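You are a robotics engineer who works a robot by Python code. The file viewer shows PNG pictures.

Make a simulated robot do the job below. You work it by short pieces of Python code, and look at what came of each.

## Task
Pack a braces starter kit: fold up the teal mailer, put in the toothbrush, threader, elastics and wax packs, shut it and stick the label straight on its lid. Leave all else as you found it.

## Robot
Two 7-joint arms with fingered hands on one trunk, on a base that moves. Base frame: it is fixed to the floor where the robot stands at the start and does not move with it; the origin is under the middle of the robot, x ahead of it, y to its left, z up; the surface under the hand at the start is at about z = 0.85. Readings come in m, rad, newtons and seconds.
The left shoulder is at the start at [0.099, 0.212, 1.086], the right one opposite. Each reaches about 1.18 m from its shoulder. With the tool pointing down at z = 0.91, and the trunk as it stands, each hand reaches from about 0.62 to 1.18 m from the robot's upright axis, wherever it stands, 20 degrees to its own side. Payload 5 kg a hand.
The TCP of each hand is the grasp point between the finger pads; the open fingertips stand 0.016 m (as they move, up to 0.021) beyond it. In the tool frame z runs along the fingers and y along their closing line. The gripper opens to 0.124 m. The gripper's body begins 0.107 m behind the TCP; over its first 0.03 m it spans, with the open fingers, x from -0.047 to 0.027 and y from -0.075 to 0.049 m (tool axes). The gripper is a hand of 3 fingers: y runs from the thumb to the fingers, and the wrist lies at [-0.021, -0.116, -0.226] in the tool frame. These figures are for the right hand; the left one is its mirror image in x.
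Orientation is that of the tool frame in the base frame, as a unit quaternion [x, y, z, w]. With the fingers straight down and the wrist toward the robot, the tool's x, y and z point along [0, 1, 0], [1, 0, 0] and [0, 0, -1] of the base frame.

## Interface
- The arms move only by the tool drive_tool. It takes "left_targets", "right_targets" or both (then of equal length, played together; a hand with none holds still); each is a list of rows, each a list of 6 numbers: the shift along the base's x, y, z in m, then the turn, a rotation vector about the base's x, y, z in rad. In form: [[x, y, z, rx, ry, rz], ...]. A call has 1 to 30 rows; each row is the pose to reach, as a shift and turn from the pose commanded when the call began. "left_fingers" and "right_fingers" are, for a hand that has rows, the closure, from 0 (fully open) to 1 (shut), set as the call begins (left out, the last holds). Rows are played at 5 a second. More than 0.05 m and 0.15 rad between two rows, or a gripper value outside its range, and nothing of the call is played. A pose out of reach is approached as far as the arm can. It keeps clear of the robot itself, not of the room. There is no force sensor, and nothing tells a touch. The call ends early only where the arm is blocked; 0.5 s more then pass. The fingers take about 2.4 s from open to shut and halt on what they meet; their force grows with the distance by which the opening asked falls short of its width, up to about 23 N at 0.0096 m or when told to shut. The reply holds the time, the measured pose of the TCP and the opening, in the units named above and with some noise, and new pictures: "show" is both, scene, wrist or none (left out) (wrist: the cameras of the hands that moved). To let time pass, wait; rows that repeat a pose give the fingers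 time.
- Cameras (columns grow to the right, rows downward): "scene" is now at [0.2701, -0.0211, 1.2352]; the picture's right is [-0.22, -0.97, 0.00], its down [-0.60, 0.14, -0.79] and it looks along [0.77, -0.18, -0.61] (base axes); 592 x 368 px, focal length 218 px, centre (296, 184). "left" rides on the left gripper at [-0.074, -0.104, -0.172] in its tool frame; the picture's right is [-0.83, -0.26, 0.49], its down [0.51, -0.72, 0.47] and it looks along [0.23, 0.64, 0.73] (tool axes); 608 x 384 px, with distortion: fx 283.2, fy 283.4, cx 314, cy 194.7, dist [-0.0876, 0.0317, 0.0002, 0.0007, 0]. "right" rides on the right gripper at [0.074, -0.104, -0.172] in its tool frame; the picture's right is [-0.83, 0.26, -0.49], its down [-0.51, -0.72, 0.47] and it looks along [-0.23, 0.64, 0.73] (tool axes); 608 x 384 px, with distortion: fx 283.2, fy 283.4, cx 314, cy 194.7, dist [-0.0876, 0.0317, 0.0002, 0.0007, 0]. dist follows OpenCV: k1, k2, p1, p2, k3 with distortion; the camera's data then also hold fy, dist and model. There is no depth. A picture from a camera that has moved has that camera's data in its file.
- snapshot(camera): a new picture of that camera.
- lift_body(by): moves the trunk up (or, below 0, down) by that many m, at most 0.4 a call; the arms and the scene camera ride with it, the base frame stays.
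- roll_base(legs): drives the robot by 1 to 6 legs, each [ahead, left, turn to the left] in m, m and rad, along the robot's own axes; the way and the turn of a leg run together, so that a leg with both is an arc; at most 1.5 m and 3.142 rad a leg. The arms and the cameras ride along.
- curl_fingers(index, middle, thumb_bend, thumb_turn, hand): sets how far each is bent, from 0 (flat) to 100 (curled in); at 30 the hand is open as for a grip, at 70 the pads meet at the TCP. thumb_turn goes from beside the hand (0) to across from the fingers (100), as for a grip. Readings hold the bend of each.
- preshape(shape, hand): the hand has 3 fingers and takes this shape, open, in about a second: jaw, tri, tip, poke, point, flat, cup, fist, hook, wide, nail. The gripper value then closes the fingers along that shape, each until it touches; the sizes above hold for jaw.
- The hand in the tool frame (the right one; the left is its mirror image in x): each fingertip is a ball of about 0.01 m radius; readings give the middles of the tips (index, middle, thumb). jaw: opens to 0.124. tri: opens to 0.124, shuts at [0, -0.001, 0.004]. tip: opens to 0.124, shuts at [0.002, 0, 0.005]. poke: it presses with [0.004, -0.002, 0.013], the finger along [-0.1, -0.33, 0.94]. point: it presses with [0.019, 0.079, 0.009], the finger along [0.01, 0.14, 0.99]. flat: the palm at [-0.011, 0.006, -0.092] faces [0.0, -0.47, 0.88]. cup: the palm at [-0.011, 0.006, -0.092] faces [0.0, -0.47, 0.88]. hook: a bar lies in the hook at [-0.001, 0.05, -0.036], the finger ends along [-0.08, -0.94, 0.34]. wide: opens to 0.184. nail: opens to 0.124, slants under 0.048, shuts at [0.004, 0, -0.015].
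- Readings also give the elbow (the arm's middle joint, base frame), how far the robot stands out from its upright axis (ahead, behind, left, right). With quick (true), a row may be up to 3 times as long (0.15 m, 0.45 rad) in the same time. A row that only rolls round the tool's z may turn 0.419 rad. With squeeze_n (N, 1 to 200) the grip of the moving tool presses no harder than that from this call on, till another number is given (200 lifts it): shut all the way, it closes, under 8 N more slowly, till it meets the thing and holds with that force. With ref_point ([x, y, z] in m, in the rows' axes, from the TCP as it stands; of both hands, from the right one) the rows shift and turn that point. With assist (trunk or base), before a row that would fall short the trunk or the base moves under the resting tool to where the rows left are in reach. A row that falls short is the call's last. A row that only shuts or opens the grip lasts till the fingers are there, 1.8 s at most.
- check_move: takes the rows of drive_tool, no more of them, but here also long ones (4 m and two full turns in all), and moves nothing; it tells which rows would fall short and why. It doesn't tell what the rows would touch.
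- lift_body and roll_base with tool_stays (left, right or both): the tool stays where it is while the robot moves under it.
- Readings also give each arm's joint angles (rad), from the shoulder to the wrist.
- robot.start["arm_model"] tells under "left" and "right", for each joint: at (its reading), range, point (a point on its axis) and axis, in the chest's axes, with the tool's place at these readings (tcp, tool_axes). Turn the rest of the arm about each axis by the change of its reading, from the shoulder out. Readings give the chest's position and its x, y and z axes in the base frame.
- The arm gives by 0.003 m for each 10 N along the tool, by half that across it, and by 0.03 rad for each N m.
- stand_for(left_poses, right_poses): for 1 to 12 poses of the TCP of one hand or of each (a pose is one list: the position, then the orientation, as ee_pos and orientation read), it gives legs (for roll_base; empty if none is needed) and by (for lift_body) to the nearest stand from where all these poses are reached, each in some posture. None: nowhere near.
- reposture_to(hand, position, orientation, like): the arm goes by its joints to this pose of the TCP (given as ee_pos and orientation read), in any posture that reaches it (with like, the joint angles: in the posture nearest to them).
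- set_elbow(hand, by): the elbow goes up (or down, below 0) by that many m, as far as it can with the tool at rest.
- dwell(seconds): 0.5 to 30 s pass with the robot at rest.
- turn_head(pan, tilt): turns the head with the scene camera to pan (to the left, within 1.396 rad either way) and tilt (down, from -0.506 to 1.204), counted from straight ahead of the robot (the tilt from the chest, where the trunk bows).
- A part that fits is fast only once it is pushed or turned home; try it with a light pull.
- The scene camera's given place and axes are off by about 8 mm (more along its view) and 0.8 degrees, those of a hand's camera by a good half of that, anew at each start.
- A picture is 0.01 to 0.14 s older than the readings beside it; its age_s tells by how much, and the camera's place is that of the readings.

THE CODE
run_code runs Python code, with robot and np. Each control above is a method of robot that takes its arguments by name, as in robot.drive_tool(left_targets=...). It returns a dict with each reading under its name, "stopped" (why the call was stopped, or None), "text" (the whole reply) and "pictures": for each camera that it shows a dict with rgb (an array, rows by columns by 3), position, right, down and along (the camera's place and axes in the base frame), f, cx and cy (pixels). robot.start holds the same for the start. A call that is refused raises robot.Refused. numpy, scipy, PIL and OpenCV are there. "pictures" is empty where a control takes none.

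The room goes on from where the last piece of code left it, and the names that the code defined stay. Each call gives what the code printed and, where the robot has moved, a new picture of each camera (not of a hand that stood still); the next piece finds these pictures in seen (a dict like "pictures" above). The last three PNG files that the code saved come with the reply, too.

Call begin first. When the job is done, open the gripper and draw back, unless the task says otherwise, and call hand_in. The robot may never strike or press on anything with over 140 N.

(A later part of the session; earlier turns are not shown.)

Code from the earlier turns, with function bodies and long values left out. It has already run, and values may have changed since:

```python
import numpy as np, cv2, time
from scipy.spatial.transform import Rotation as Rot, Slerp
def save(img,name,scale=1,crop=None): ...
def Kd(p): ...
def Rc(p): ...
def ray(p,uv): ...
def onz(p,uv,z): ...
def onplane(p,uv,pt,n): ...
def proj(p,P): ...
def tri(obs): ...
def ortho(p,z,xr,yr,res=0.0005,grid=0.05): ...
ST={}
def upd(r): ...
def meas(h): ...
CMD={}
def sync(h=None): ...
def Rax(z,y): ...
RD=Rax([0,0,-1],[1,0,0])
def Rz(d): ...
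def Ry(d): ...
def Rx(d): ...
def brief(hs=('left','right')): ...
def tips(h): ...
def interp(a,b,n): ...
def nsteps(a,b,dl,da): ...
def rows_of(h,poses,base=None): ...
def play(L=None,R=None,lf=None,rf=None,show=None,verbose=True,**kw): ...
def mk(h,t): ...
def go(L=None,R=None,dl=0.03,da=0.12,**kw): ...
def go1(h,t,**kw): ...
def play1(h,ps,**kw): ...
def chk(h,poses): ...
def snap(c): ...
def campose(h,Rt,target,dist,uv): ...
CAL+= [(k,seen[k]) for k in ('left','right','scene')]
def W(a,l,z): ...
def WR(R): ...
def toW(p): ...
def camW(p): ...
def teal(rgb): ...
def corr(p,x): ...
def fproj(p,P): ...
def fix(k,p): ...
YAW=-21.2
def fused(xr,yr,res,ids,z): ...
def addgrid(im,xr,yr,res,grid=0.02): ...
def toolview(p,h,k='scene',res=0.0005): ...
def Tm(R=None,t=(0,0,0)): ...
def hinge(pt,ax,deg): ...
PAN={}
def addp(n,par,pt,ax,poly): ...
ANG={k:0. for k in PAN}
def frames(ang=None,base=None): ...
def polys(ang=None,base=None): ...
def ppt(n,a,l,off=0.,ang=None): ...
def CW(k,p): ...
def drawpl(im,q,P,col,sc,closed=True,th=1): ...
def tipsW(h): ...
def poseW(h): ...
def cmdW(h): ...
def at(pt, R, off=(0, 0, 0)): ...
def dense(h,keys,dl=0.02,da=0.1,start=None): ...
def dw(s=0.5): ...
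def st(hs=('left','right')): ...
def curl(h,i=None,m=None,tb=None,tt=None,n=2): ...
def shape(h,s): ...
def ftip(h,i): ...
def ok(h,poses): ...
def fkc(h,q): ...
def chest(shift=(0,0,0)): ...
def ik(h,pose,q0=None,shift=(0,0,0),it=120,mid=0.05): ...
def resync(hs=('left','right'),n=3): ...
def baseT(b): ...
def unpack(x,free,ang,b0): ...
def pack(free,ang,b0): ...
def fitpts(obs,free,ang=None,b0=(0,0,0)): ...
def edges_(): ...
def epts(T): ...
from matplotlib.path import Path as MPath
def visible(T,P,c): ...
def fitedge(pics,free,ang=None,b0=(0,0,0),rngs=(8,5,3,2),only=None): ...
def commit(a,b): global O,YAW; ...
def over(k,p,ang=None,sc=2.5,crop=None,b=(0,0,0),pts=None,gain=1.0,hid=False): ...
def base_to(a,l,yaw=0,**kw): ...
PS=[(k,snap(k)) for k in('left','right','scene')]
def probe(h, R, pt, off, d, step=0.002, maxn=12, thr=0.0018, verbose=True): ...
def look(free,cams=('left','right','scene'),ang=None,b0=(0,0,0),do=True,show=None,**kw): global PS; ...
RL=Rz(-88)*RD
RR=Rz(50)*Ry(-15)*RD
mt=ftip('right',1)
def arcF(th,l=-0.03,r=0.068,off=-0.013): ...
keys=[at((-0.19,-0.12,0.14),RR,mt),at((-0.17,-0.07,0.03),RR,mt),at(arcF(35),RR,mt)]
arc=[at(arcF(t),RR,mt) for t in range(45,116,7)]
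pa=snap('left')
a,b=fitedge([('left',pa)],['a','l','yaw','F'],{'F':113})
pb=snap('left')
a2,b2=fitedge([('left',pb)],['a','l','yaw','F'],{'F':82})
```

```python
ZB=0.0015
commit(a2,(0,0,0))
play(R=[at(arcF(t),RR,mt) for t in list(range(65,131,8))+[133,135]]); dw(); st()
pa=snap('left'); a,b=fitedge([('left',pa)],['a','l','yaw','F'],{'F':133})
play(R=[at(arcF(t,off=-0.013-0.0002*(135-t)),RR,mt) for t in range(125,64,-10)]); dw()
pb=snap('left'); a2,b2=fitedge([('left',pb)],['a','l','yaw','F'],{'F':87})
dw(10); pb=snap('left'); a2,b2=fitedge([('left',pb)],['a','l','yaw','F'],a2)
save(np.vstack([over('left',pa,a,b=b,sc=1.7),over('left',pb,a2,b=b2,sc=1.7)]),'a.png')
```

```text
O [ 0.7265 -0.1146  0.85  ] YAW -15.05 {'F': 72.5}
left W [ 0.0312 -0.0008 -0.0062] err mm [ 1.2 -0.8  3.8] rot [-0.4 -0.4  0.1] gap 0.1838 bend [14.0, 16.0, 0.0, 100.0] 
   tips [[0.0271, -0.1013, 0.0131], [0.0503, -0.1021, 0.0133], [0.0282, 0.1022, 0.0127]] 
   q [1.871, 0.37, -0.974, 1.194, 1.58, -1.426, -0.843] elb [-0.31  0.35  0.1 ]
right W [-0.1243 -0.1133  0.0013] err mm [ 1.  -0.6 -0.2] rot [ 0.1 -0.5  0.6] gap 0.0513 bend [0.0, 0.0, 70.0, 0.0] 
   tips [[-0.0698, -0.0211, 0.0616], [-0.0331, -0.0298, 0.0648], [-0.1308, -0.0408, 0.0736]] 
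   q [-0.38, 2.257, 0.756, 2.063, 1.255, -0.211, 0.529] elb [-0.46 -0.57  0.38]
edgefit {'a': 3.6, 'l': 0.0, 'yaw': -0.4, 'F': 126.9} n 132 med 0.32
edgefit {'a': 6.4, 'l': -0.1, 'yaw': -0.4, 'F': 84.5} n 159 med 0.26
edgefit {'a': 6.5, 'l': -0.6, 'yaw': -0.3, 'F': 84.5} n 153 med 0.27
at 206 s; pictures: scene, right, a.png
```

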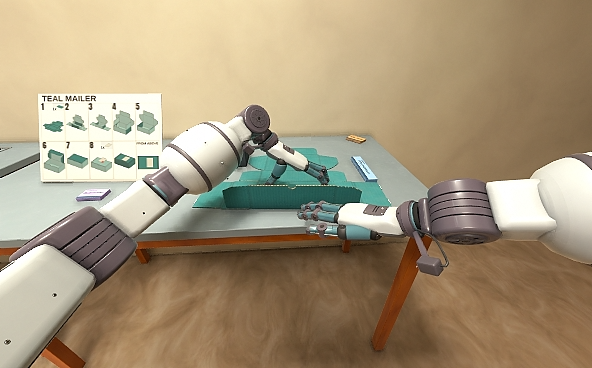

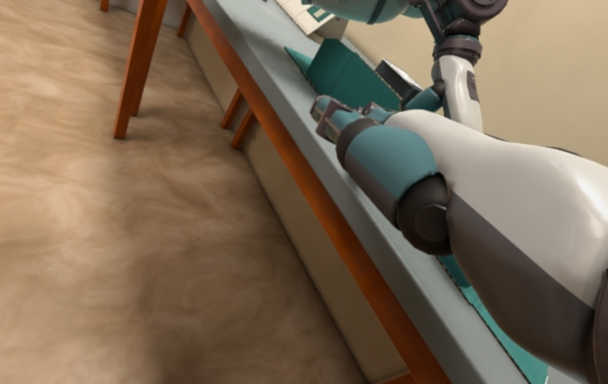

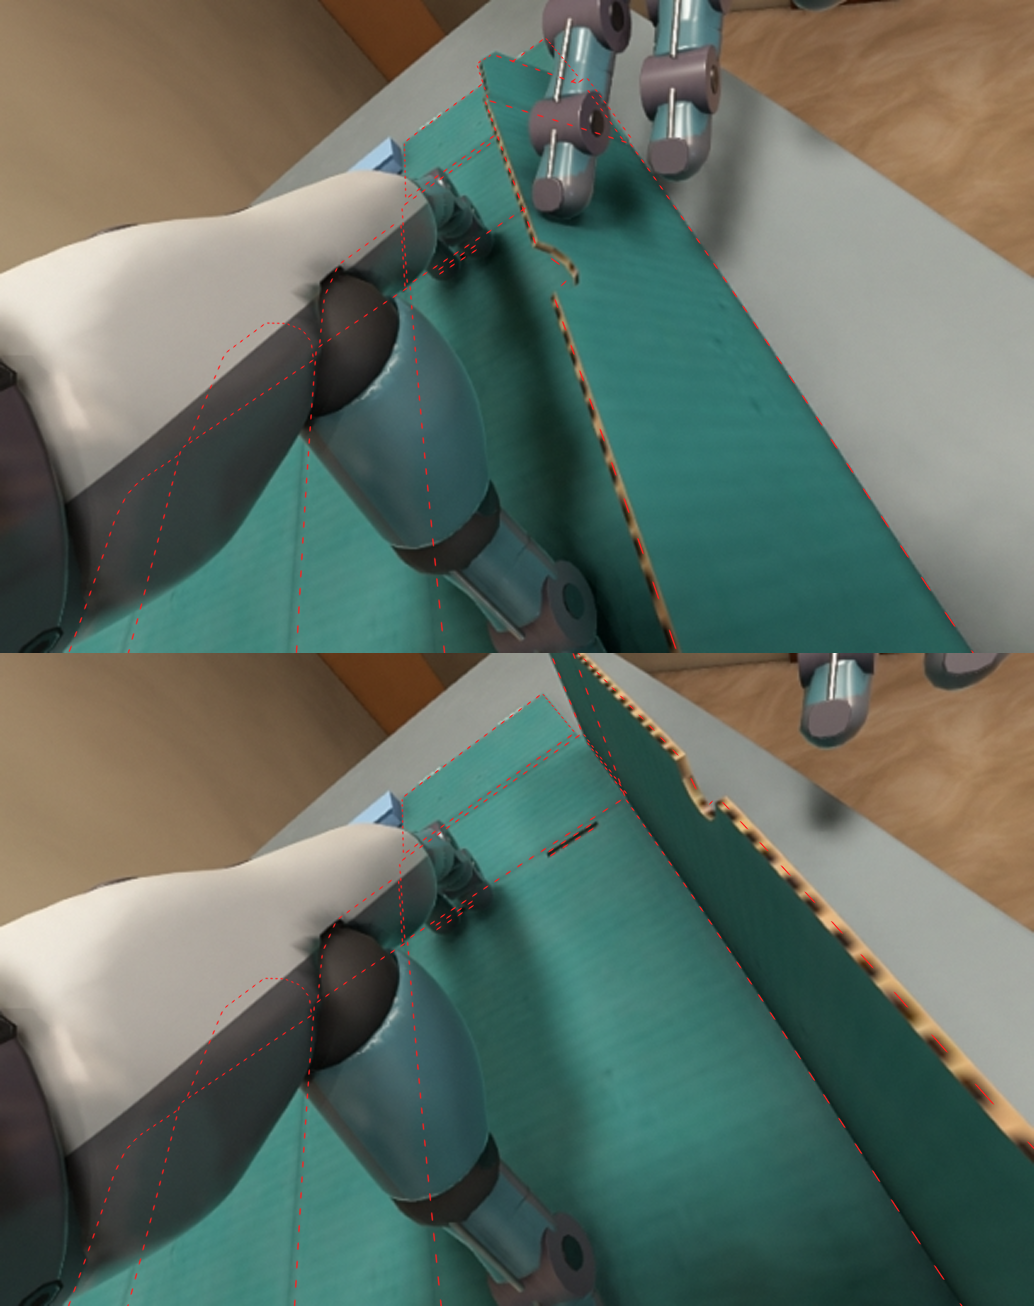

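```python
commit(a2,b2)
p,R=cmdW('left'); go(L=at((p[0],p[1],-0.0135),R),dl=0.003)
play(R=[at(arcF(t),RR,mt) for t in list(range(75,131,8))+[132,135,137]]); dw(); st()
pa=snap('left'); a,b=fitedge([('left',pa)],['a','l','yaw','F'],{'F':133})
play(R=[at(arcF(t,off=-0.013-0.0002*(135-t)),RR,mt) for t in range(125,64,-10)]); dw()
pb=snap('left'); a2,b2=fitedge([('left',pb)],['a','l','yaw','F'],{'F':87},b)
save(np.vstack([over('left',pa,a,b=b,sc=1.7),over('left',pb,a2,b=b2,sc=1.7)]),'a.png')
```

```text
O [ 0.7326 -0.1169  0.85  ] YAW -15.38 {'F': 84.5}
left W [ 0.0226  0.0002 -0.0071] err mm [-0.9 -0.5  6.4] rot [-0.6 -0.6  0.3] gap 0.1833 bend [14.0, 16.0, 0.0, 100.0] 
   tips [[0.0194, -0.1004, 0.0125], [0.0417, -0.1007, 0.0131], [0.0171, 0.1034, 0.0117]] 
   q [1.874, 0.377, -0.988, 1.199, 1.592, -1.415, -0.841] elb [-0.32  0.35  0.11]
right W [-0.1233 -0.1117  0.0013] err mm [0.  1.  1.2] rot [ 0.2 -0.6  0.4] gap 0.0513 bend [0.0, 0.0, 70.0, 0.0] 
   tips [[-0.0685, -0.0199, 0.0619], [-0.0342, -0.0272, 0.0672], [-0.1296, -0.0393, 0.0738]] 
   q [-0.391, 2.264, 0.764, 2.047, 1.243, -0.211, 0.546] elb [-0.46 -0.57  0.38]
edgefit {'a': -2.4, 'l': 1.4, 'yaw': -0.0, 'F': 131.3} n 121 med 0.4
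edgefit {'a': -2.6, 'l': 3.4, 'yaw': -1.4, 'F': 95.6} n 150 med 0.39
at 213 s; pictures: scene, right, a.png
```

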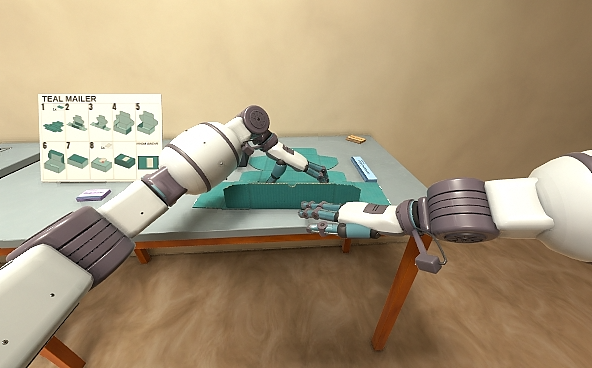

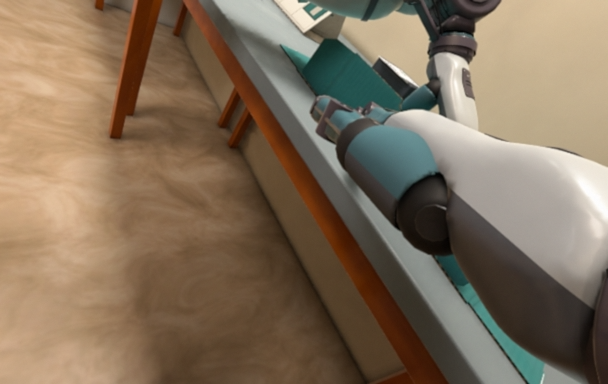

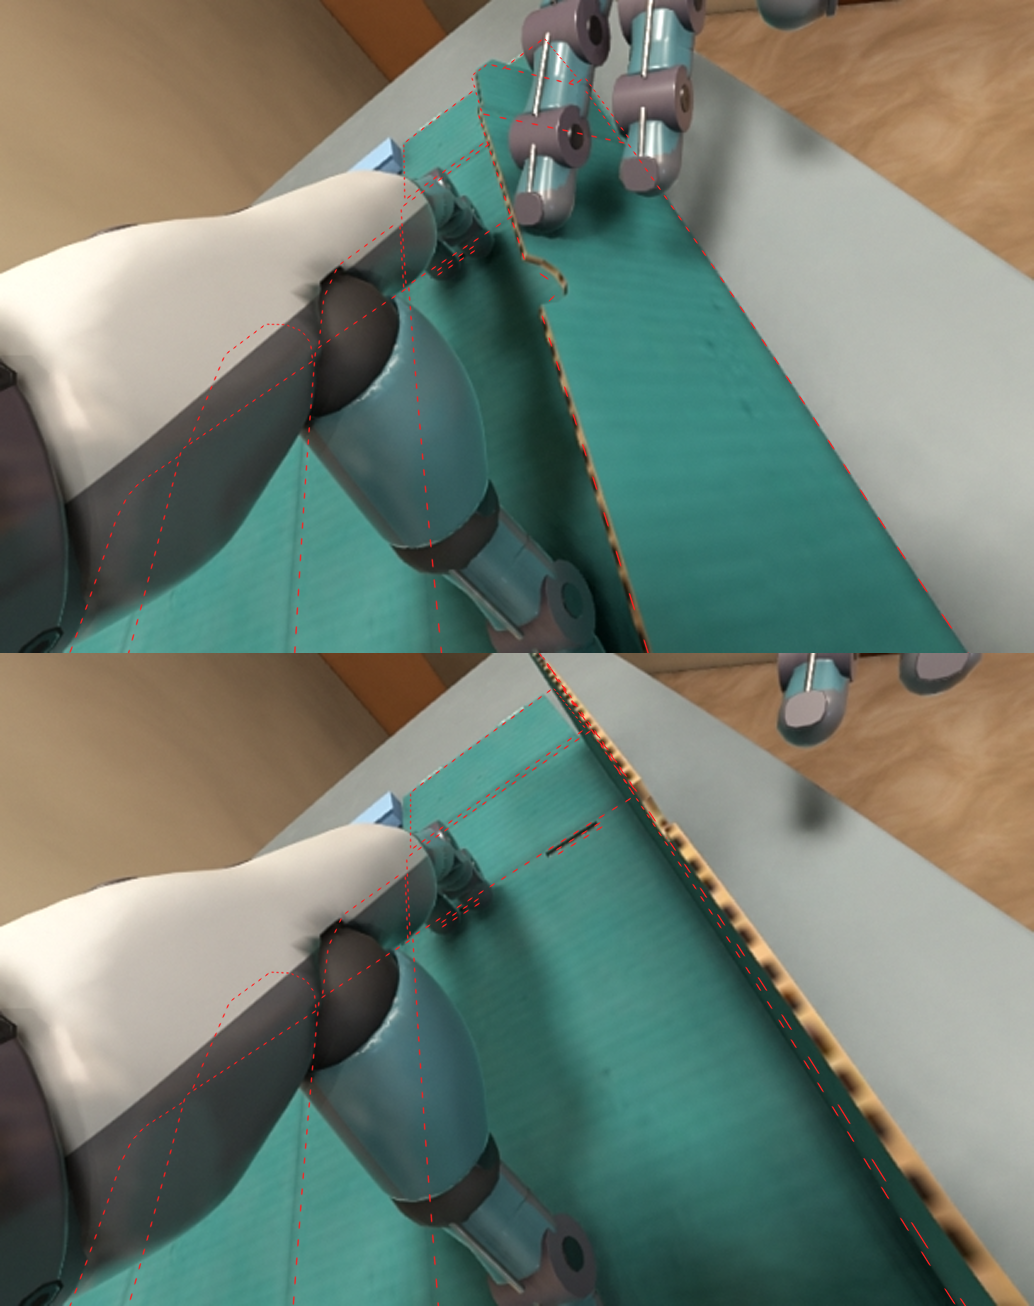

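```python
p,R=cmdW('left'); go(L=at((p[0],p[1],0.03),R),dl=0.015); go(L=at((p[0],p[1],0.12),R))
p,R=cmdW('right'); go(R=at(p+[0.0,-0.03,0.13],R))
shape('right','jaw'); shape('left','jaw')
go(L=at((-0.02,0.22,0.16),Rz(-25)*RD),R=at((-0.05,-0.2,0.18),Rz(20)*RD))
a,b=look(['a','l','yaw','F','eFL','eFR'],ang={'F':90},show=['left','right'])
```

```text
edgefit {'a': 0.9, 'l': 0.9, 'yaw': -0.2, 'F': 93.2, 'eFL': -2.2, 'eFR': -2.0} n 1546 med 0.24
O [ 0.7337 -0.1162  0.85  ] YAW -15.59 {'F': 93.2, 'eFL': -2.2, 'eFR': -2.0}
at 221 s; pictures: scene, right, left, a.png, b.png
```

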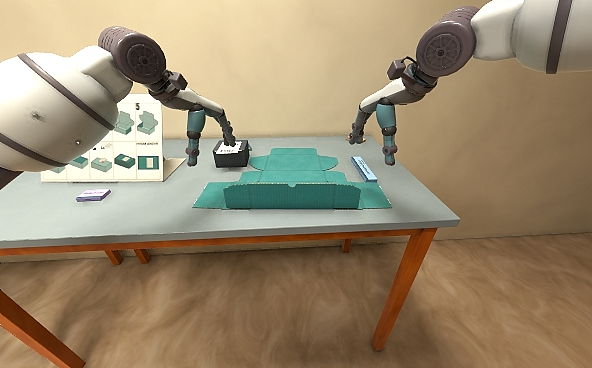

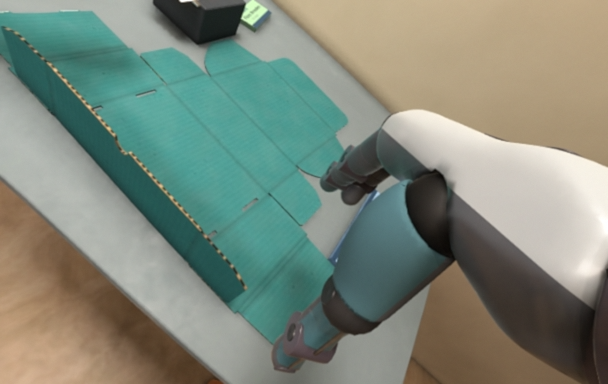

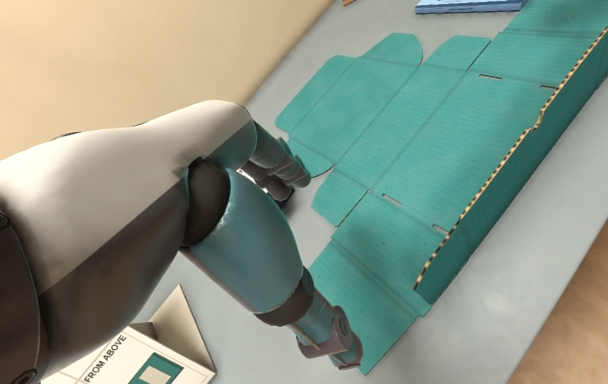

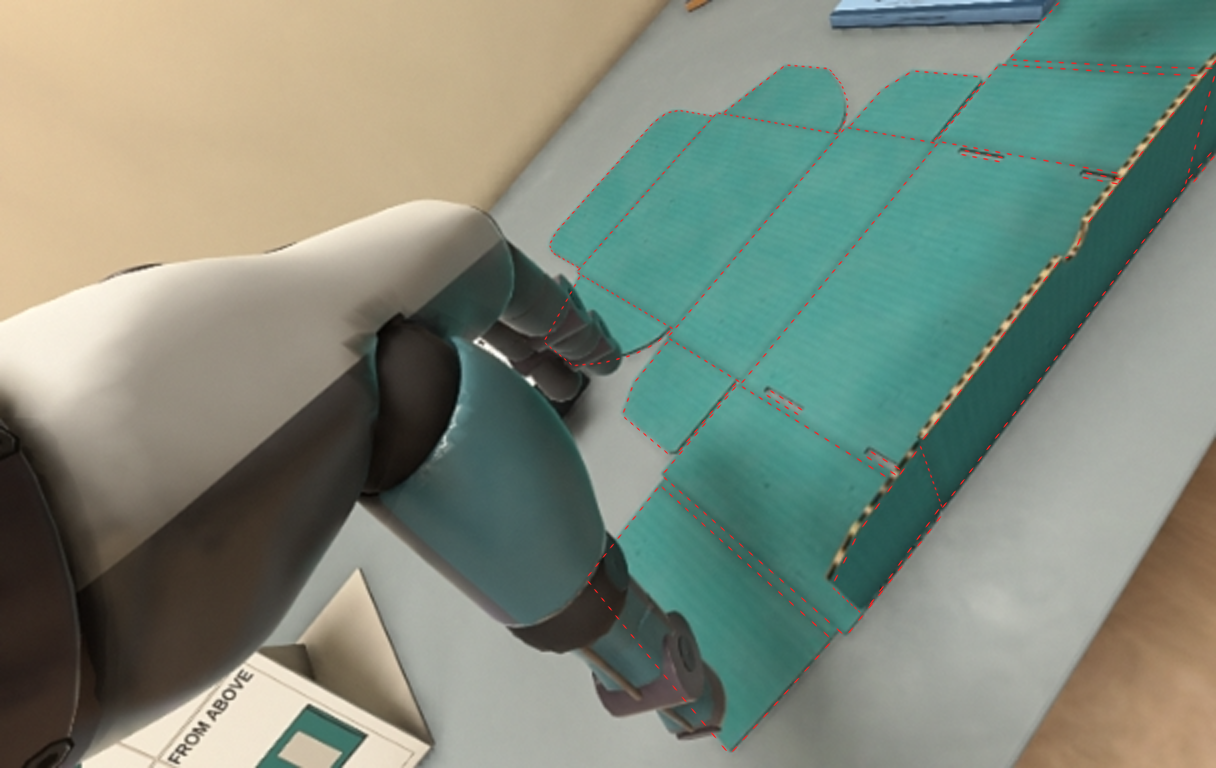

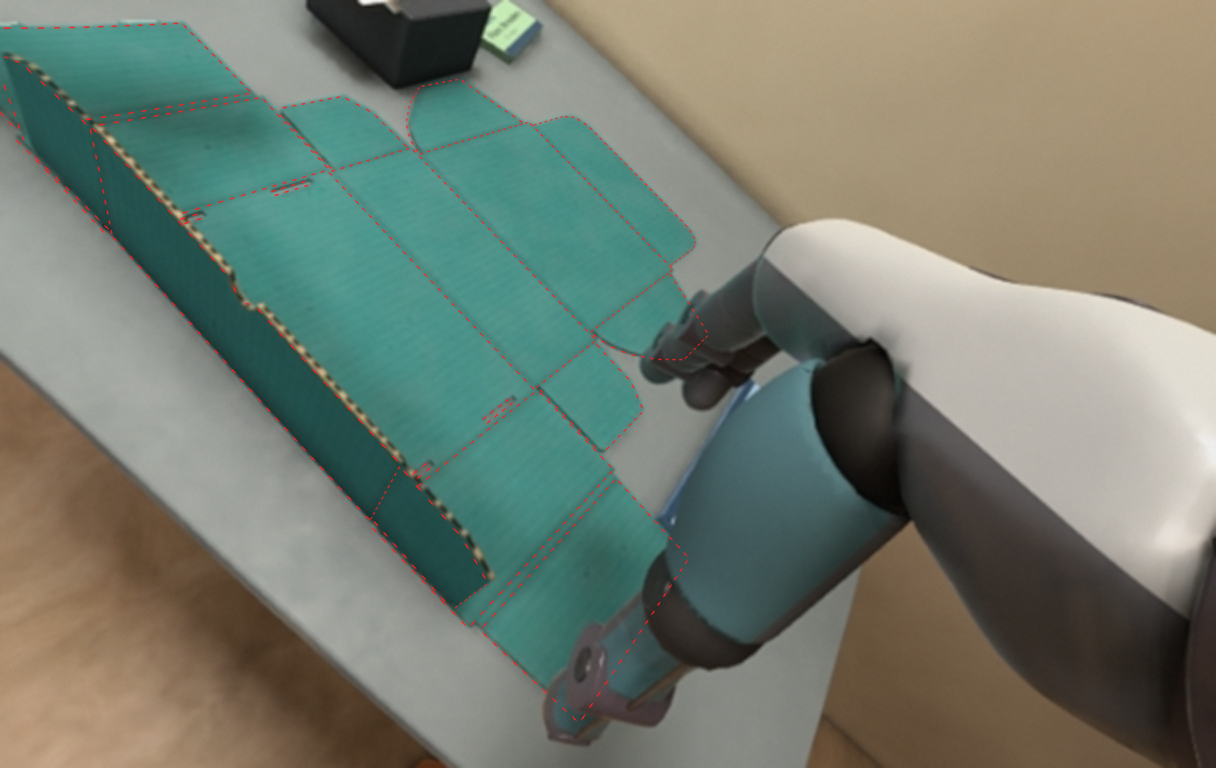

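```python
ANG['eFL']=ANG['eFR']=0;ANG['F']=92.5
g=np.array([-0.0735,-0.04,0.05])
print(ok('right',[at(g+[0,0,0.08],RD),at(g,RD),at(g+[-0.045,-0.012,0],RD)]))
go(R=at(g+[0,0,0.08],RD),rf=0.55); go(R=at(g,RD),dl=0.015)
play(R=[CMD['right']],rf=1.0,squeeze_n=12); dw(); st(['right'])
go(R=at(g+[-0.04,-0.012,0.001],RD),dl=0.006); dw()
play(R=[CMD['right']],rf=0.6); 
go(R=at(g+[-0.04,-0.012,0.10],RD),dl=0.02); go(R=at((-0.05,-0.2,0.18),Rz(20)*RD))
a,b=look(['a','l','yaw','F'],b0=(-0.04,-0.012,0),show=['right'],rngs=(12,8,5,3,2))
```

```text
every row is in reach
right W [-0.0729 -0.0401  0.0492] err mm [ 0.6 -0.1 -0.8] rot [0.2 0.1 0.1] gap 0.0003 bend [70.0, 71.0, 69.0, 100.0] 
   tips [[-0.0665, -0.031, 0.0431], [-0.0664, -0.0569, 0.044], [-0.0849, -0.0407, 0.0454]] 
   q [-0.578, 2.545, 1.218, 1.913, 1.148, -1.19, 1.45] elb [-0.36 -0.46  0.36]
edgefit {'a': -40.5, 'l': -9.3, 'yaw': 1.0, 'F': 88.3} n 1521 med 0.24
O [ 0.6922 -0.1143  0.85  ] YAW -14.62 {'F': 88.3}
at 238 s; pictures: scene, right, b.png
```

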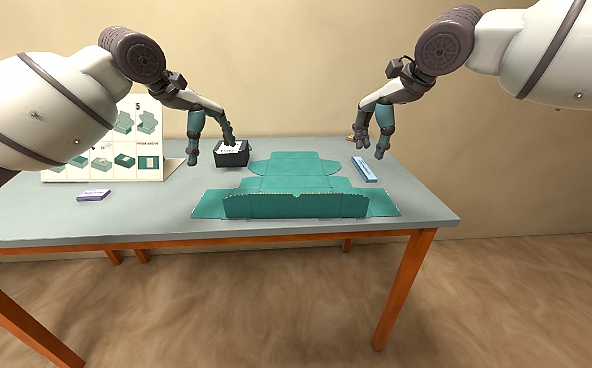

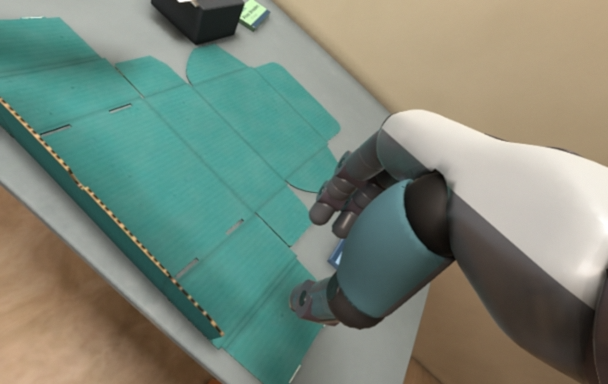

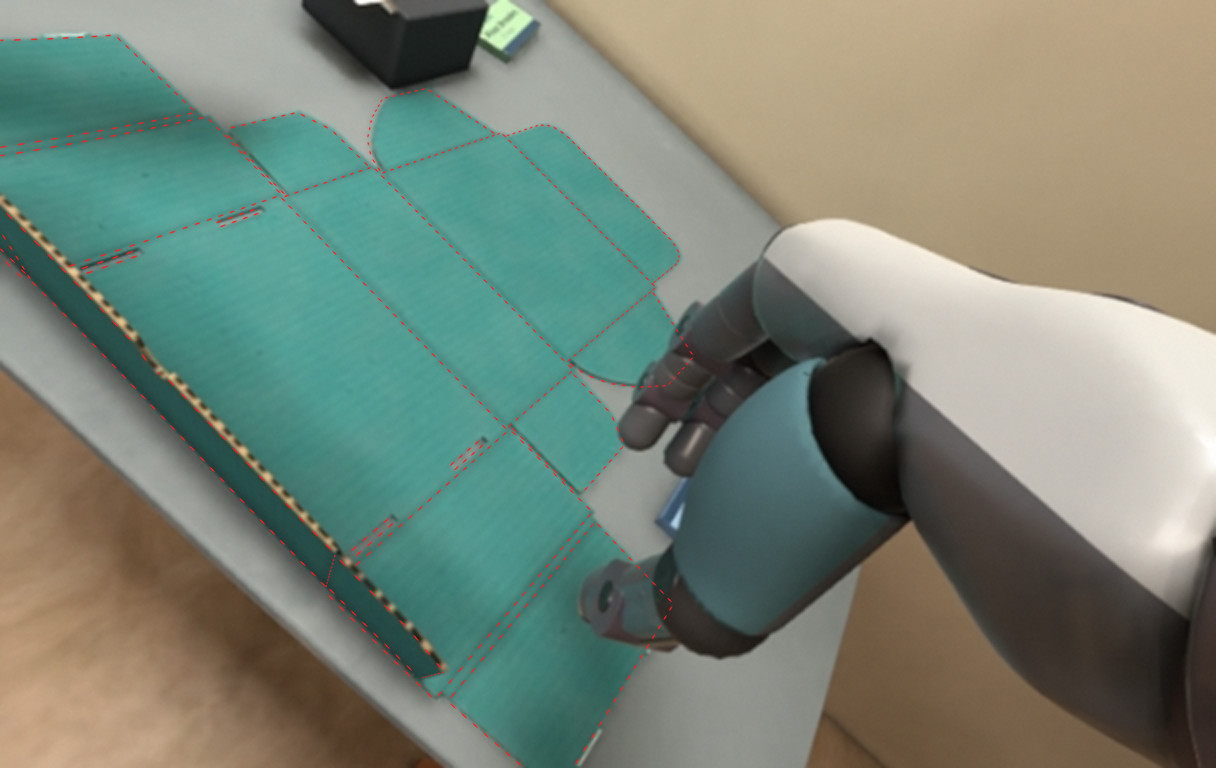

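```python
h6 = r'''
def two(K,T,L1,L2,out):
    d=T-K;D=np.linalg.norm(d);u=d/D;D2=min(D,L1+L2-1e-6)
    x=(L1*L1-L2*L2+D2*D2)/(2*D2);hh=np.sqrt(max(L1*L1-x*x,0));o=out-u*np.dot(out,u);o/=np.linalg.norm(o)
    return K+u*x*D/D2+o*hh
def handS(h,ft=None):
    ft=np.array(ft if ft is not None else ST[h+'_fingertips'],float).copy(); s=1 if h=='right' else -1
    ft[:,0]*=s; S=[];N=[]
    def seg(a,b,r0,r1,n,name,last=True):
        for t in np.linspace(0,1,n)[:None if last else -1]: S.append(np.r_[a+(b-a)*t,r0+(r1-r0)*t]); N.append(name)
    for i,(K,L1,L2,nm) in enumerate(((np.array([0.010,0.036,-0.094]),0.058,0.046,'idx'),(np.array([-0.016,0.040,-0.096]),0.059,0.052,'mid'))):
        u=ft[i]-K; out=np.array([0,u[2],-u[1]]); P=two(K,ft[i],L1,L2,out)
        seg(K,P,0.0115,0.011,6,nm); seg(P,ft[i],0.011,0.0105,5,nm,False); S.append(np.r_[ft[i],0.0105]); N.append(nm+'T')
    B=np.array([0.002,-0.036,-0.116]); u=ft[2]-B; out=np.array([0.3*(ft[2][0]>0.03),-u[2],u[1]]); P=two(B,ft[2],0.064,0.058,out)
    seg(B,P,0.018,0.016,6,'thb'); seg(P,ft[2],0.013,0.011,6,'thb',False); S.append(np.r_[ft[2],0.0105]); N.append('thbT')
    for x in(-0.020,0.008): seg(np.array([x,0.030,-0.102]),np.array([x,-0.050,-0.150]),0.016,0.021,7,'palm')
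    seg(np.array([-0.018,-0.070,-0.172]),np.array([-0.021,-0.116,-0.226]),0.038,0.05,3,'wrist')
    seg(np.array([0.02,-0.085,-0.18]),np.array([0.074,-0.110,-0.182]),0.012,0.024,3,'cam')
    S=np.array(S); S[:,0]*=s; return S,np.array(N)
def placeS(S,p,R): return np.c_[p+R.apply(S[:,:3]),S[:,3]]
def pdist(T,poly,C):
    Ti=np.linalg.inv(T); P=C@Ti[:3,:3].T+Ti[:3,3]; v=poly[:,:2]; ins=MPath(v).contains_points(P[:,:2]); d=np.full(len(P),9.)
    for i in range(len(v)):
        a,b=v[i-1],v[i]; t=np.clip((P[:,:2]-a)@(b-a)/np.dot(b-a,b-a),0,1); d=np.minimum(d,np.linalg.norm(P[:,:2]-a-t[:,None]*(b-a),axis=1))
    d[ins]=0; return np.hypot(d,P[:,2])-0.0015
OBS={}  # name: (centre base frame, yaw deg, half sizes)
def bdist(o,C):
    c,yaw,hs=o; P=Rz(YAW-yaw).apply(C-toW(c)); q=np.abs(P)-hs
    return np.linalg.norm(np.clip(q,0,None),axis=1)+np.minimum(q.max(1),0)
def clear(S,N,ang=None,skip=(),skipp=(),T=None,top=3):
    T=T or frames(ang); m=~np.isin(N,skip); C=S[m,:3]; r=S[m,3]; n=N[m]; out=[]
    for pn in PAN:
        if pn in skipp: continue
        d=pdist(T[pn],PAN[pn][3],C)-r; i=d.argmin(); out.append((d[i],pn,n[i]))
    for on,o in OBS.items():
        if on in skipp: continue
        d=bdist(o,C)-r; i=d.argmin(); out.append((d[i],on,n[i]))
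    out.sort(); return out[:top]
def fm(c): return ' '.join('%s/%s:%.0f'%(b,n,d*1000) for d,b,n in c)
def hh(S1,S2): return (np.linalg.norm(S1[:,None,:3]-S2[None,:,:3],axis=2)-S1[:,None,3]-S2[None,:,3]).min()
def pW(pose): return toW(pose[0]),Rz(-YAW)*pose[1]
def report(h,poses,angs=None,ft=None,skip=(),skipp=(),shift=(0,0,0),every=1,other=None):
    S,N=handS(h,ft); q=None
    for i,ps in enumerate(poses):
        q,e,mg,pts=ik(h,ps,q,shift)
        if i%every and i<len(poses)-1: continue
        SS=placeS(S,*pW(ps)); fa=np.array([np.r_[pts[5]+(pts[3]-pts[5])*t,0.06] for t in(0.25,0.4,0.55,0.7,0.85,1)])
        SS=np.vstack([SS,fa]); NN=np.r_[N,['arm']*6]
        print(i,'ik %.3f mg %.2f'%(e,mg),q.round(1),fm(clear(SS,NN,angs[i] if angs else None,skip,skipp)),'' if other is None else 'hh %.0f'%(1000*hh(SS,other)))
def drawS(im,k,p,S,sc):
    q=CW(k,p); uv=proj(q,S[:,:3]); d=(S[:,:3]-q['position'])@q['along']
    for (u,v),r,z in zip(uv,S[:,3],d):
        if u>-3000: cv2.circle(im,(int((u+.5)*sc),int((v+.5)*sc)),int(r/z*q['f']*sc),(255,255,0),1,cv2.LINE_AA)
    return im
'''
open('h6.py','w').write(h6); exec(h6)
sc=seen['scene']; im=cv2.resize(sc['rgb'],None,fx=3,fy=3,interpolation=cv2.INTER_CUBIC)
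for h in('left','right'): drawS(im,'scene',sc,placeS(handS(h)[0],*poseW(h)),3)
save(im,'a.png',1,(300,0,1500,700))
# other objects
def oz(k,p,uv,z): return onz(fix(k,p),uv,0.85+z)
pl2=CAL[1][1]; pd=[p for k,p in CAL if k=='left']
print([i for i,(k,p) in enumerate(CAL)if k=='left'])
save(np.hstack([CAL[7][1]['rgb'],CAL[15][1]['rgb']]),'b.png',1.5)
```

```text
[0, 1, 2, 7, 10, 12, 14, 16, 18]
at 238 s; pictures: a.png, b.png
```

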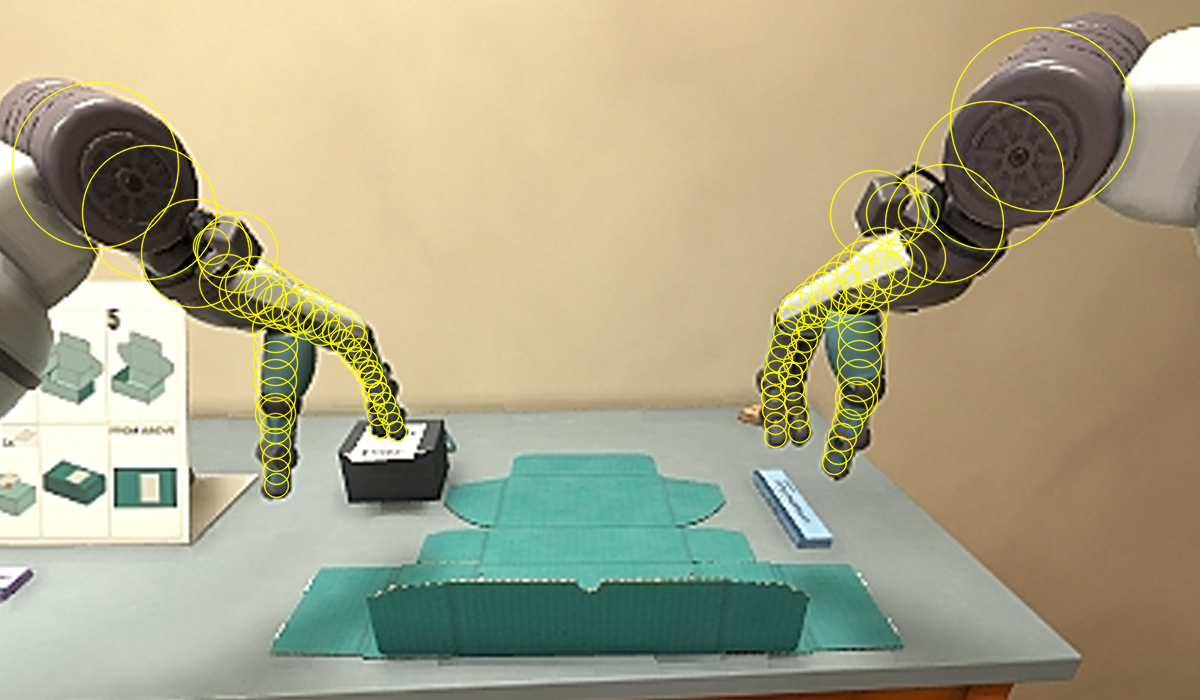

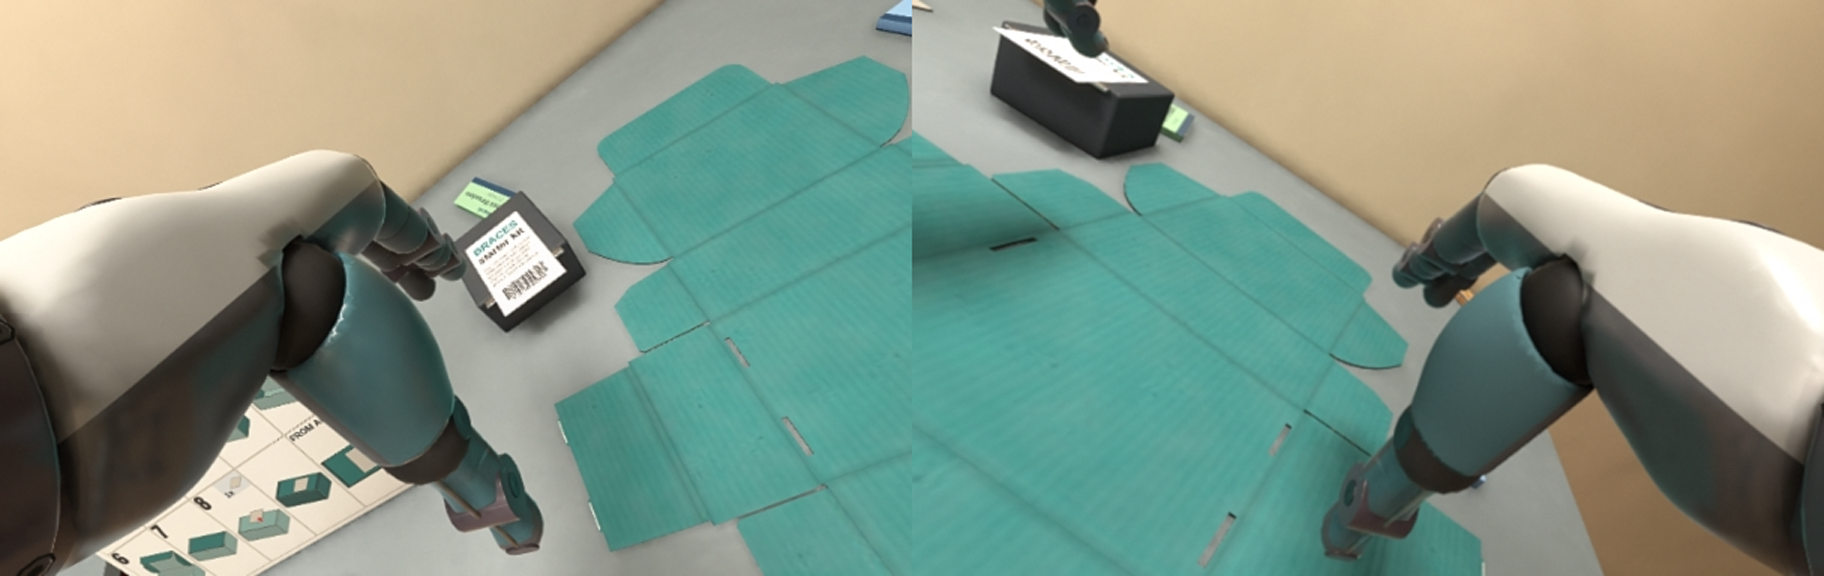

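```python
c1=fix('left',CAL[1][1]);c7=fix('left',CAL[7][1]);c15=fix('right',CAL[15][1])
f4=lambda u,v:((u+.5)/4-.5+250,(v+.5)/4-.5+50); f15=lambda u,v,o=0:((u-o+.5)/1.5-.5,(v+.5)/1.5-.5)
LB={}
for n,ob in dict(TL=[(c1,f4(629,622)),(c7,f15(468,252))],TR=[(c1,f4(862,541)),(c7,f15(515,211)),(c15,f15(1150,81,912))],BR=[(c1,f4(1029,887)),(c7,f15(566,281)),(c15,f15(1053,80,912))],BL=[(c1,f4(740,961)),(c7,f15(505,315)),(c15,f15(995,31,912))]).items():
    LB[n],e=tri(ob); print(n,LB[n],e,toW(LB[n]))
zt=np.mean([v[2] for v in LB.values()])
D=np.array([onz(c1,f4(*uv),zt-0.001) for uv in((557,585),(895,460),(1050,750),(637,868))]); print(D,[toW(d) for d in D])
yaw=np.degrees(np.arctan2(*((D[0]+D[1]-D[2]-D[3])[1::-1]))); print(yaw)
OBS['disp']=(np.r_[D.mean(0)[:2],(0.85+zt)/2],yaw,np.array([np.linalg.norm(D[0]-D[3])/2+0.002,np.linalg.norm(D[0]-D[1])/2+.002,(zt-0.85)/2]))
OBS['label']=(np.mean(list(LB.values()),0),yaw,np.array([0.055,0.037,0.001]))
# table: front edge from the scene picture
sc=fix('scene',seen['scene']); e1=onz(sc,(459,218),0.85);e2=onz(sc,(0,240),0.85);e3=onz(sc,(372,135),0.85); print(e1,e2,e3)
ty=np.degrees(np.arctan2((e2-e1)[1],(e2-e1)[0]))-90; print(ty)
OBS['table']=(e1+Rz(ty).apply([0.35,0.72,-0.015]),ty,np.array([0.35,0.72,0.015]))
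OBS['wall']=(e1+Rz(ty).apply([0.75,0.72,0.3]),ty,np.array([0.05,2,1]))
cy=np.degrees(np.arctan2(0.395,0.08))-90
OBS['card']=(np.array([0.978,0.502,0.98])+Rz(cy).apply([0.08,0,0]),cy,np.array([0.08,0.205,0.14]))
t=[onz(sc,uv,0.868) for uv in((351,157),(361,157),(376,179),(366,179))];print([toW(x) for x in t])
OBS['tb']=(np.r_[np.mean(t,0)[:2],0.86],-13,np.array([0.10,0.022,0.01]))
print({k:(toW(v[0]),v[1],v[2]) for k,v in OBS.items()})
```

```text
TL [1.0768 0.0871 0.914 ] [0.0012, 0.0012] [0.3213 0.2919 0.064 ]
TR [1.0541 0.0134 0.9271] [0.0007, 0.0004, 0.0011] [0.3179 0.2149 0.0771]
BR [0.9386 0.043  0.9206] [0.0086, 0.0011, 0.0086] [0.1988 0.2144 0.0706]
BL [0.9592 0.1103 0.9237] [0.0014, 0.0012, 0.0007] [0.2017 0.2847 0.0737]
[[ 1.1008  0.103   0.9203]
 [ 1.077  -0.0122  0.9203]
 [ 0.9729  0.0092  0.9203]
 [ 0.9966  0.1251  0.9203]] [array([0.3405, 0.3134, 0.0703]), array([0.3466, 0.1959, 0.0703]), array([0.2405, 0.1904, 0.0703]), array([0.2341, 0.3085, 0.0703])]
-11.809614440240955
[ 0.4999 -0.5259  0.85  ] [0.7326 0.6142 0.85  ] [ 1.169  -0.6762  0.85  ]
-11.537259350037218
[array([ 0.2813, -0.2325,  0.018 ]), array([ 0.2807, -0.2734,  0.018 ]), array([ 0.1015, -0.276 ,  0.018 ]), array([ 0.102 , -0.2421,  0.018 ])]
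{'disp': (array([0.2904, 0.252 , 0.0357]), np.float64(-11.809614440240955), array([0.0553, 0.0608, 0.0357])), 'label': (array([0.2599, 0.2515, 0.0713]), np.float64(-11.809614440240955), array([0.055, 0.037, 0.001])), 'table': (array([ 0.2286,  0.291 , -0.015 ]), np.float64(-11.537259350037218), array([0.35 , 0.72 , 0.015])), 'wall': (array([0.628 , 0.3125, 0.3   ]), np.float64(-11.537259350037218), array([0.05, 2.  , 1.  ])), 'card': (array([0.2008, 0.6729, 0.13  ]), np.float64(-11.449337988500034), array([0.08 , 0.205, 0.14 ])), 'tb': (array([ 0.1914, -0.256 ,  0.01  ]), -13, array([0.1  , 0.022, 0.01 ]))}
at 238 s; pictures: none, as the robot has not moved
```

```python
FT={'flat':np.array([[0.0168,0.1201,-0.032],[-0.0146,0.1306,-0.024],[0.0506,0.0694,-0.0562]]),
    'poke':np.array([[0.0041,0.0083,0.0063],[-0.0134,-0.0041,-0.0547],[0.0155,0.0,-0.0447]]),
    'point':np.array([[0.0191,0.0779,-0.0009],[-0.0131,-0.0101,-0.0638],[0.0239,0.0413,-0.0351]]),
    'two30':np.array([[0.009,0.0713,0.004],[-0.0163,0.0718,0.0054],[0.0506,0.0694,-0.0562]]),
    'two60':np.array([[0.009,0.025,0.005],[-0.016,0.025,0.005],[0.10,-0.081,-0.0493]])}
def ftH(h,n):
    f=FT[n].copy()
    if h=='left': f[:,0]*=-1
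    return f
def RH(yaw,pitch,roll): return Ry(-roll)*Rz(yaw)*Ry(-pitch)*RD
shift=(toW(np.r_[ST['robot x, y, heading'][:2],0.85])*-1+[-0.68,0,0])*[1,1,0]; print(shift)
import itertools
t0=time.time()
for th in (45,60,90,133):
  ang={'B':th}; T=frames(ang); tp=ppt('B',0.076+0.066,-0.07,-0.0125,ang); res=[]
  for nm,fi in(('flat',1),('flat',0),('poke',0),('point',0),('two30',0),('two60',0)):
    S,N=handS('right',FT[nm]); keep=np.linalg.norm(S[:,:3]-FT[nm][fi],axis=1)>0.033
    for yaw,pit,roll in itertools.product((75,90,105,120),(0,15,30,45,60),(-120,-90,-60,-30,0,30,60,90)):
        R=Ry(-roll)*Rz(90)*Rx(0)*Ry(-pit)*RD; R=Rz(yaw-90)*R
        p=tp-R.apply(FT[nm][fi]); SS=placeS(S,p,R)
        if (SS[:,2]-SS[:,3]).min()<0.005: continue
        nrm=T['B'][:3,2]; sd=(SS[:,:3]-tp)@nrm+SS[:,3]-0.0105
        if (sd[(SS[:,1]>-0.185)]>0.002).any(): continue
        c=clear(SS[keep],N[keep],T=T,top=1)[0]
        res.append((round(c[0],3),nm,fi,yaw,pit,roll,c[1],c[2],p,R))
  res.sort(key=lambda x:-x[0]); n=0
  print('theta',th,len(res))
  for r_ in res[:60]:
    q,e,mg,_=ik('right',(W(*r_[-2]),WR(r_[-1])),shift=shift)
    if e<0.002:
        print('  ',r_[:8],round(mg,2),q.round(1)); n+=1
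        if n>=8: break
print(time.time()-t0)
```

```text
[ 0.1337 -0.0085  0.    ]
theta 45 18
theta 60 48
   (np.float64(0.003), 'flat', 0, 120, 15, 30, 'eBR', np.str_('thbT')) 0.07 [-1.   2.5  1.5  1.1  2.6 -1.3 -2.1]
   (np.float64(0.001), 'flat', 0, 105, 30, 30, 'eBR', np.str_('thbT')) 0.04 [-1.1  2.4  1.6  1.1  2.7 -1.2 -2.1]
theta 90 132
   (np.float64(0.019), 'two30', 0, 75, 15, -60, 'B', np.str_('idx')) 0.06 [-1.1  2.4  1.6  1.2  2.8 -1.4 -0.5]
   (np.float64(0.017), 'point', 0, 75, 0, -60, 'dR', np.str_('thbT')) 0.02 [-1.   2.5  1.5  1.   2.7 -1.7 -0.5]
   (np.float64(0.015), 'point', 0, 105, 30, -30, 'B', np.str_('thbT')) 0.03 [-1.1  2.5  1.6  1.   2.7 -1.6 -1.1]
   (np.float64(0.012), 'poke', 0, 90, 15, -30, 'dR', np.str_('thb')) 0.06 [-0.9  2.5  1.5  1.2  2.6 -1.4 -0.9]
theta 133 179
   (np.float64(0.034), 'poke', 0, 75, 0, -60, 'B', np.str_('idx')) 0.03 [-1.   2.5  1.6  1.2  2.7 -1.5 -0.4]
   (np.float64(0.033), 'poke', 0, 75, 0, -30, 'B', np.str_('idx')) 0.14 [-0.8  2.4  1.4  1.5  2.4 -1.2 -0.5]
   (np.float64(0.033), 'poke', 0, 90, 15, -30, 'B', np.str_('idx')) 0.15 [-0.9  2.4  1.5  1.4  2.6 -1.3 -0.8]
   (np.float64(0.032), 'poke', 0, 105, 15, -30, 'B', np.str_('idx')) 0.02 [-0.9  2.5  1.5  1.3  2.6 -1.5 -1. ]
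   (np.float64(0.032), 'point', 0, 90, 0, -30, 'B', np.str_('thbT')) 0.1 [-0.8  2.5  1.4  1.3  2.5 -1.5 -0.9]
   (np.float64(0.031), 'poke', 0, 90, 0, -30, 'B', np.str_('idx')) 0.04 [-0.8  2.5  1.4  1.4  2.5 -1.4 -0.8]
   (np.float64(0.031), 'two30', 0, 90, 0, -30, 'B', np.str_('mid')) 0.11 [-0.8  2.5  1.4  1.3  2.5 -1.5 -0.8]
   (np.float64(0.031), 'two30', 0, 105, 15, -30, 'B', np.str_('idx')) 0.07 [-0.9  2.5  1.5  1.2  2.6 -1.6 -1.1]
10.44398832321167
at 238 s; pictures: none, as the robot has not moved
```

```python
def chest(shift=(0,0,0)):
    # shift: (da, dl, dz) in W and optionally a turn in degrees about the robot's axis
    c=np.array(ST['chest position']); C=Rot.from_matrix(np.array(ST['chest axes']).T).as_matrix()
    if len(shift)>3:
        b=np.r_[ST['robot x, y, heading'][:2],0]; Rr=Rz(shift[3]); c=b+Rr.apply(c-b); C=Rr.as_matrix()@C
    return c+Rz(YAW).apply(shift[:3]),C
def stand(a,l,yaw=0,dz=0):
    x,y,h=ST['robot x, y, heading']; b=toW([x,y,0.85]); return (a-b[0],l-b[1],dz,YAW+yaw-np.degrees(h))
for th in (45,60,90,133):
  ang={'B':th}; T=frames(ang); tp=ppt('B',0.076+0.066,-0.103,-0.0125,ang); res=[]
  for nm,fi in(('flat',1),('flat',0),('poke',0),('point',0),('two30',0),('two60',0)):
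    S,N=handS('right',FT[nm]); keep=np.linalg.norm(S[:,:3]-FT[nm][fi],axis=1)>0.033
    for yaw,pit,roll in itertools.product((75,90,105),(0,15,30,45,60),(-120,-90,-60,-30,0,30)):
        R=Rz(yaw-90)*Ry(-roll)*Rz(90)*Ry(-pit)*RD
        p=tp-R.apply(FT[nm][fi]); SS=placeS(S,p,R)
        if (SS[:,2]-SS[:,3]).min()<0.005: continue
        nrm=T['B'][:3,2]; sd=(SS[:,:3]-tp)@nrm+SS[:,3]-0.0105
        if (sd[(SS[:,1]>-0.185)]>0.002).any(): continue
        c=clear(SS[keep],N[keep],T=T,top=1)[0]
        res.append((round(float(c[0]),3),nm,fi,yaw,pit,roll,c[1],str(c[2]),p,R))
  res.sort(key=lambda x:-x[0]); n=0
  print('theta',th,len(res))
  for r_ in res[:40]:
    o=[]
    for sd in (stand(-0.66,0),stand(-0.64,-0.2,15),stand(-0.60,-0.35,25)):
        q,e,mg,_=ik('right',(W(*r_[-2]),WR(r_[-1])),shift=sd); o.append(round(float(mg),2) if e<0.002 else None)
    if any(o):
        print('  ',r_[:8],o,q.round(1)); n+=1
        if n>=10: break
```

```text
theta 45 18
   (0.01, 'point', 0, 105, 15, -60, 'dR', 'thbT') [None, None, 0.03] [-1.1  2.4  1.6  1.1  2.8 -1.5 -0.6]
   (0.009, 'two60', 0, 75, 15, -60, 'lid', 'idx') [0.03, 0.04, 0.05] [-1.1  2.2  1.5  1.6  2.8 -0.8 -0.4]
   (0.005, 'poke', 0, 105, 15, -60, 'dR', 'thbT') [None, None, 0.04] [-1.1  2.5  1.6  1.1  2.7 -1.5 -0.5]
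   (0.005, 'point', 0, 90, 0, -60, 'dR', 'thbT') [None, 0.05, 0.1] [-1.1  2.4  1.5  1.2  2.7 -1.5 -0.5]
   (0.005, 'point', 0, 90, 15, -60, 'dR', 'thbT') [None, 0.03, 0.04] [-1.1  2.2  1.5  1.4  2.8 -1.2 -0.5]
   (0.003, 'poke', 0, 90, 0, -60, 'dR', 'thbT') [None, None, 0.05] [-1.1  2.5  1.6  1.1  2.7 -1.5 -0.4]
   (0.002, 'poke', 0, 90, 15, -60, 'dR', 'thbT') [None, 0.04, 0.04] [-1.1  2.4  1.6  1.3  2.8 -1.2 -0.4]
   (0.002, 'two60', 0, 90, 15, -60, 'dR', 'thb') [None, 0.03, 0.04] [-1.1  2.3  1.6  1.3  2.8 -1.2 -0.5]
   (0.0, 'point', 0, 105, 30, -30, 'dR', 'idx') [None, 0.05, 0.07] [-1.1  2.2  1.5  1.5  2.8 -1.  -1. ]
   (-0.005, 'two60', 0, 105, 15, -60, 'dR', 'thb') [None, None, 0.03] [-1.1  2.5  1.6  1.1  2.7 -1.5 -0.5]
theta 60 35
   (0.018, 'point', 0, 105, 15, -60, 'dR', 'thbT') [None, 0.05, 0.05] [-1.1  2.4  1.6  1.2  2.8 -1.5 -0.6]
   (0.015, 'poke', 0, 90, 0, -60, 'lid', 'idx') [None, None, 0.07] [-1.   2.5  1.6  1.2  2.7 -1.4 -0.4]
   (0.015, 'poke', 0, 105, 15, -60, 'lid', 'idx') [None, None, 0.05] [-1.1  2.5  1.6  1.1  2.7 -1.5 -0.5]
   (0.015, 'two60', 0, 75, 15, -60, 'dR', 'thb') [0.04, 0.06, 0.07] [-1.1  2.2  1.5  1.6  2.8 -0.8 -0.3]
   (0.014, 'poke', 0, 90, 15, -60, 'dR', 'thb') [None, 0.05, 0.05] [-1.1  2.3  1.6  1.4  2.8 -1.1 -0.4]
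   (0.013, 'point', 0, 90, 0, -60, 'dR', 'thbT') [None, 0.08, 0.11] [-1.   2.4  1.5  1.2  2.7 -1.5 -0.4]
   (0.01, 'poke', 0, 75, 0, -60, 'dR', 'thb') [None, 0.11, 0.12] [-1.   2.3  1.5  1.4  2.7 -1.1 -0.3]
   (0.01, 'point', 0, 90, 15, -60, 'eBR', 'thbT') [None, 0.05, 0.06] [-1.1  2.2  1.5  1.5  2.8 -1.1 -0.5]
   (0.009, 'two60', 0, 105, 15, -60, 'dR', 'thb') [None, None, 0.05] [-1.1  2.5  1.6  1.1  2.7 -1.5 -0.5]
   (0.008, 'two60', 0, 75, 45, -60, 'tb', 'wrist') [None, None, 0.35] [-0.8  2.1  1.   1.9  1.2  0.4  1.3]
theta 90 89
   (0.032, 'point', 0, 105, 0, -60, 'B', 'idx') [None, None, 0.06] [-1.   2.5  1.5  1.1  2.7 -1.7 -0.5]
   (0.03, 'two30', 0, 105, 0, -60, 'B', 'idx') [None, None, 0.06] [-1.   2.5  1.5  1.1  2.7 -1.7 -0.5]
   (0.029, 'poke', 0, 75, 0, -60, 'lid', 'idx') [None, 0.13, 0.15] [-1.   2.3  1.5  1.5  2.7 -1.1 -0.2]
   (0.029, 'poke', 0, 90, 15, -60, 'lid', 'idx') [None, 0.07, 0.08] [-1.1  2.3  1.6  1.5  2.8 -1.1 -0.4]
   (0.029, 'point', 0, 105, 15, -60, 'eBR', 'thbT') [None, 0.07, 0.07] [-1.1  2.3  1.5  1.3  2.8 -1.4 -0.5]
   (0.029, 'two30', 0, 105, 15, -60, 'B', 'idx') [None, 0.08, 0.08] [-1.1  2.3  1.6  1.3  2.8 -1.4 -0.5]
   (0.028, 'poke', 0, 90, 0, -60, 'lid', 'idx') [None, 0.05, 0.12] [-1.   2.4  1.6  1.3  2.7 -1.4 -0.3]
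   (0.028, 'poke', 0, 105, 15, -60, 'lid', 'idx') [None, 0.04, 0.07] [-1.1  2.5  1.6  1.3  2.7 -1.4 -0.5]
   (0.028, 'point', 0, 90, 0, -60, 'dR', 'thbT') [None, 0.13, 0.14] [-1.   2.3  1.5  1.4  2.7 -1.4 -0.4]
   (0.028, 'two30', 0, 90, 0, -60, 'B', 'idx') [None, 0.14, 0.14] [-1.   2.3  1.5  1.4  2.7 -1.4 -0.4]
theta 133 135
   (0.034, 'poke', 0, 75, 0, -60, 'B', 'idx') [0.12, 0.15, 0.16] [-1.   2.3  1.5  1.6  2.7 -1.  -0.2]
   (0.034, 'poke', 0, 90, 15, -60, 'B', 'idx') [0.08, 0.08, 0.09] [-1.1  2.3  1.5  1.6  2.8 -1.  -0.4]
   (0.034, 'point', 0, 105, 0, -30, 'B', 'idx') [0.05, 0.2, 0.24] [-0.8  2.3  1.4  1.6  2.5 -1.3 -0.6]
   (0.033, 'poke', 0, 75, 0, -30, 'B', 'idx') [0.23, 0.33, 0.33] [-0.8  2.2  1.4  1.8  2.1 -0.8  0. ]
   (0.033, 'poke', 0, 90, 0, -60, 'B', 'idx') [None, 0.13, 0.14] [-1.   2.4  1.5  1.5  2.7 -1.3 -0.3]
   (0.033, 'poke', 0, 90, 15, -30, 'B', 'idx') [0.23, 0.3, 0.35] [-0.8  2.2  1.3  1.8  2.5 -0.7 -0.4]
   (0.033, 'poke', 0, 105, 15, -60, 'B', 'idx') [None, 0.08, 0.08] [-1.1  2.4  1.6  1.4  2.8 -1.3 -0.4]
   (0.033, 'poke', 0, 105, 30, -60, 'eBR', 'thb') [0.02, None, None] [-1.1  2.3  1.6  1.6  2.8 -1.  -0.5]
   (0.033, 'point', 0, 105, 0, -60, 'B', 'idx') [None, 0.06, 0.13] [-1.   2.4  1.5  1.3  2.7 -1.6 -0.5]
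   (0.032, 'poke', 0, 105, 15, -30, 'B', 'idx') [0.11, 0.24, 0.26] [-0.9  2.3  1.4  1.7  2.6 -1.  -0.7]
at 238 s; pictures: none, as the robot has not moved
```

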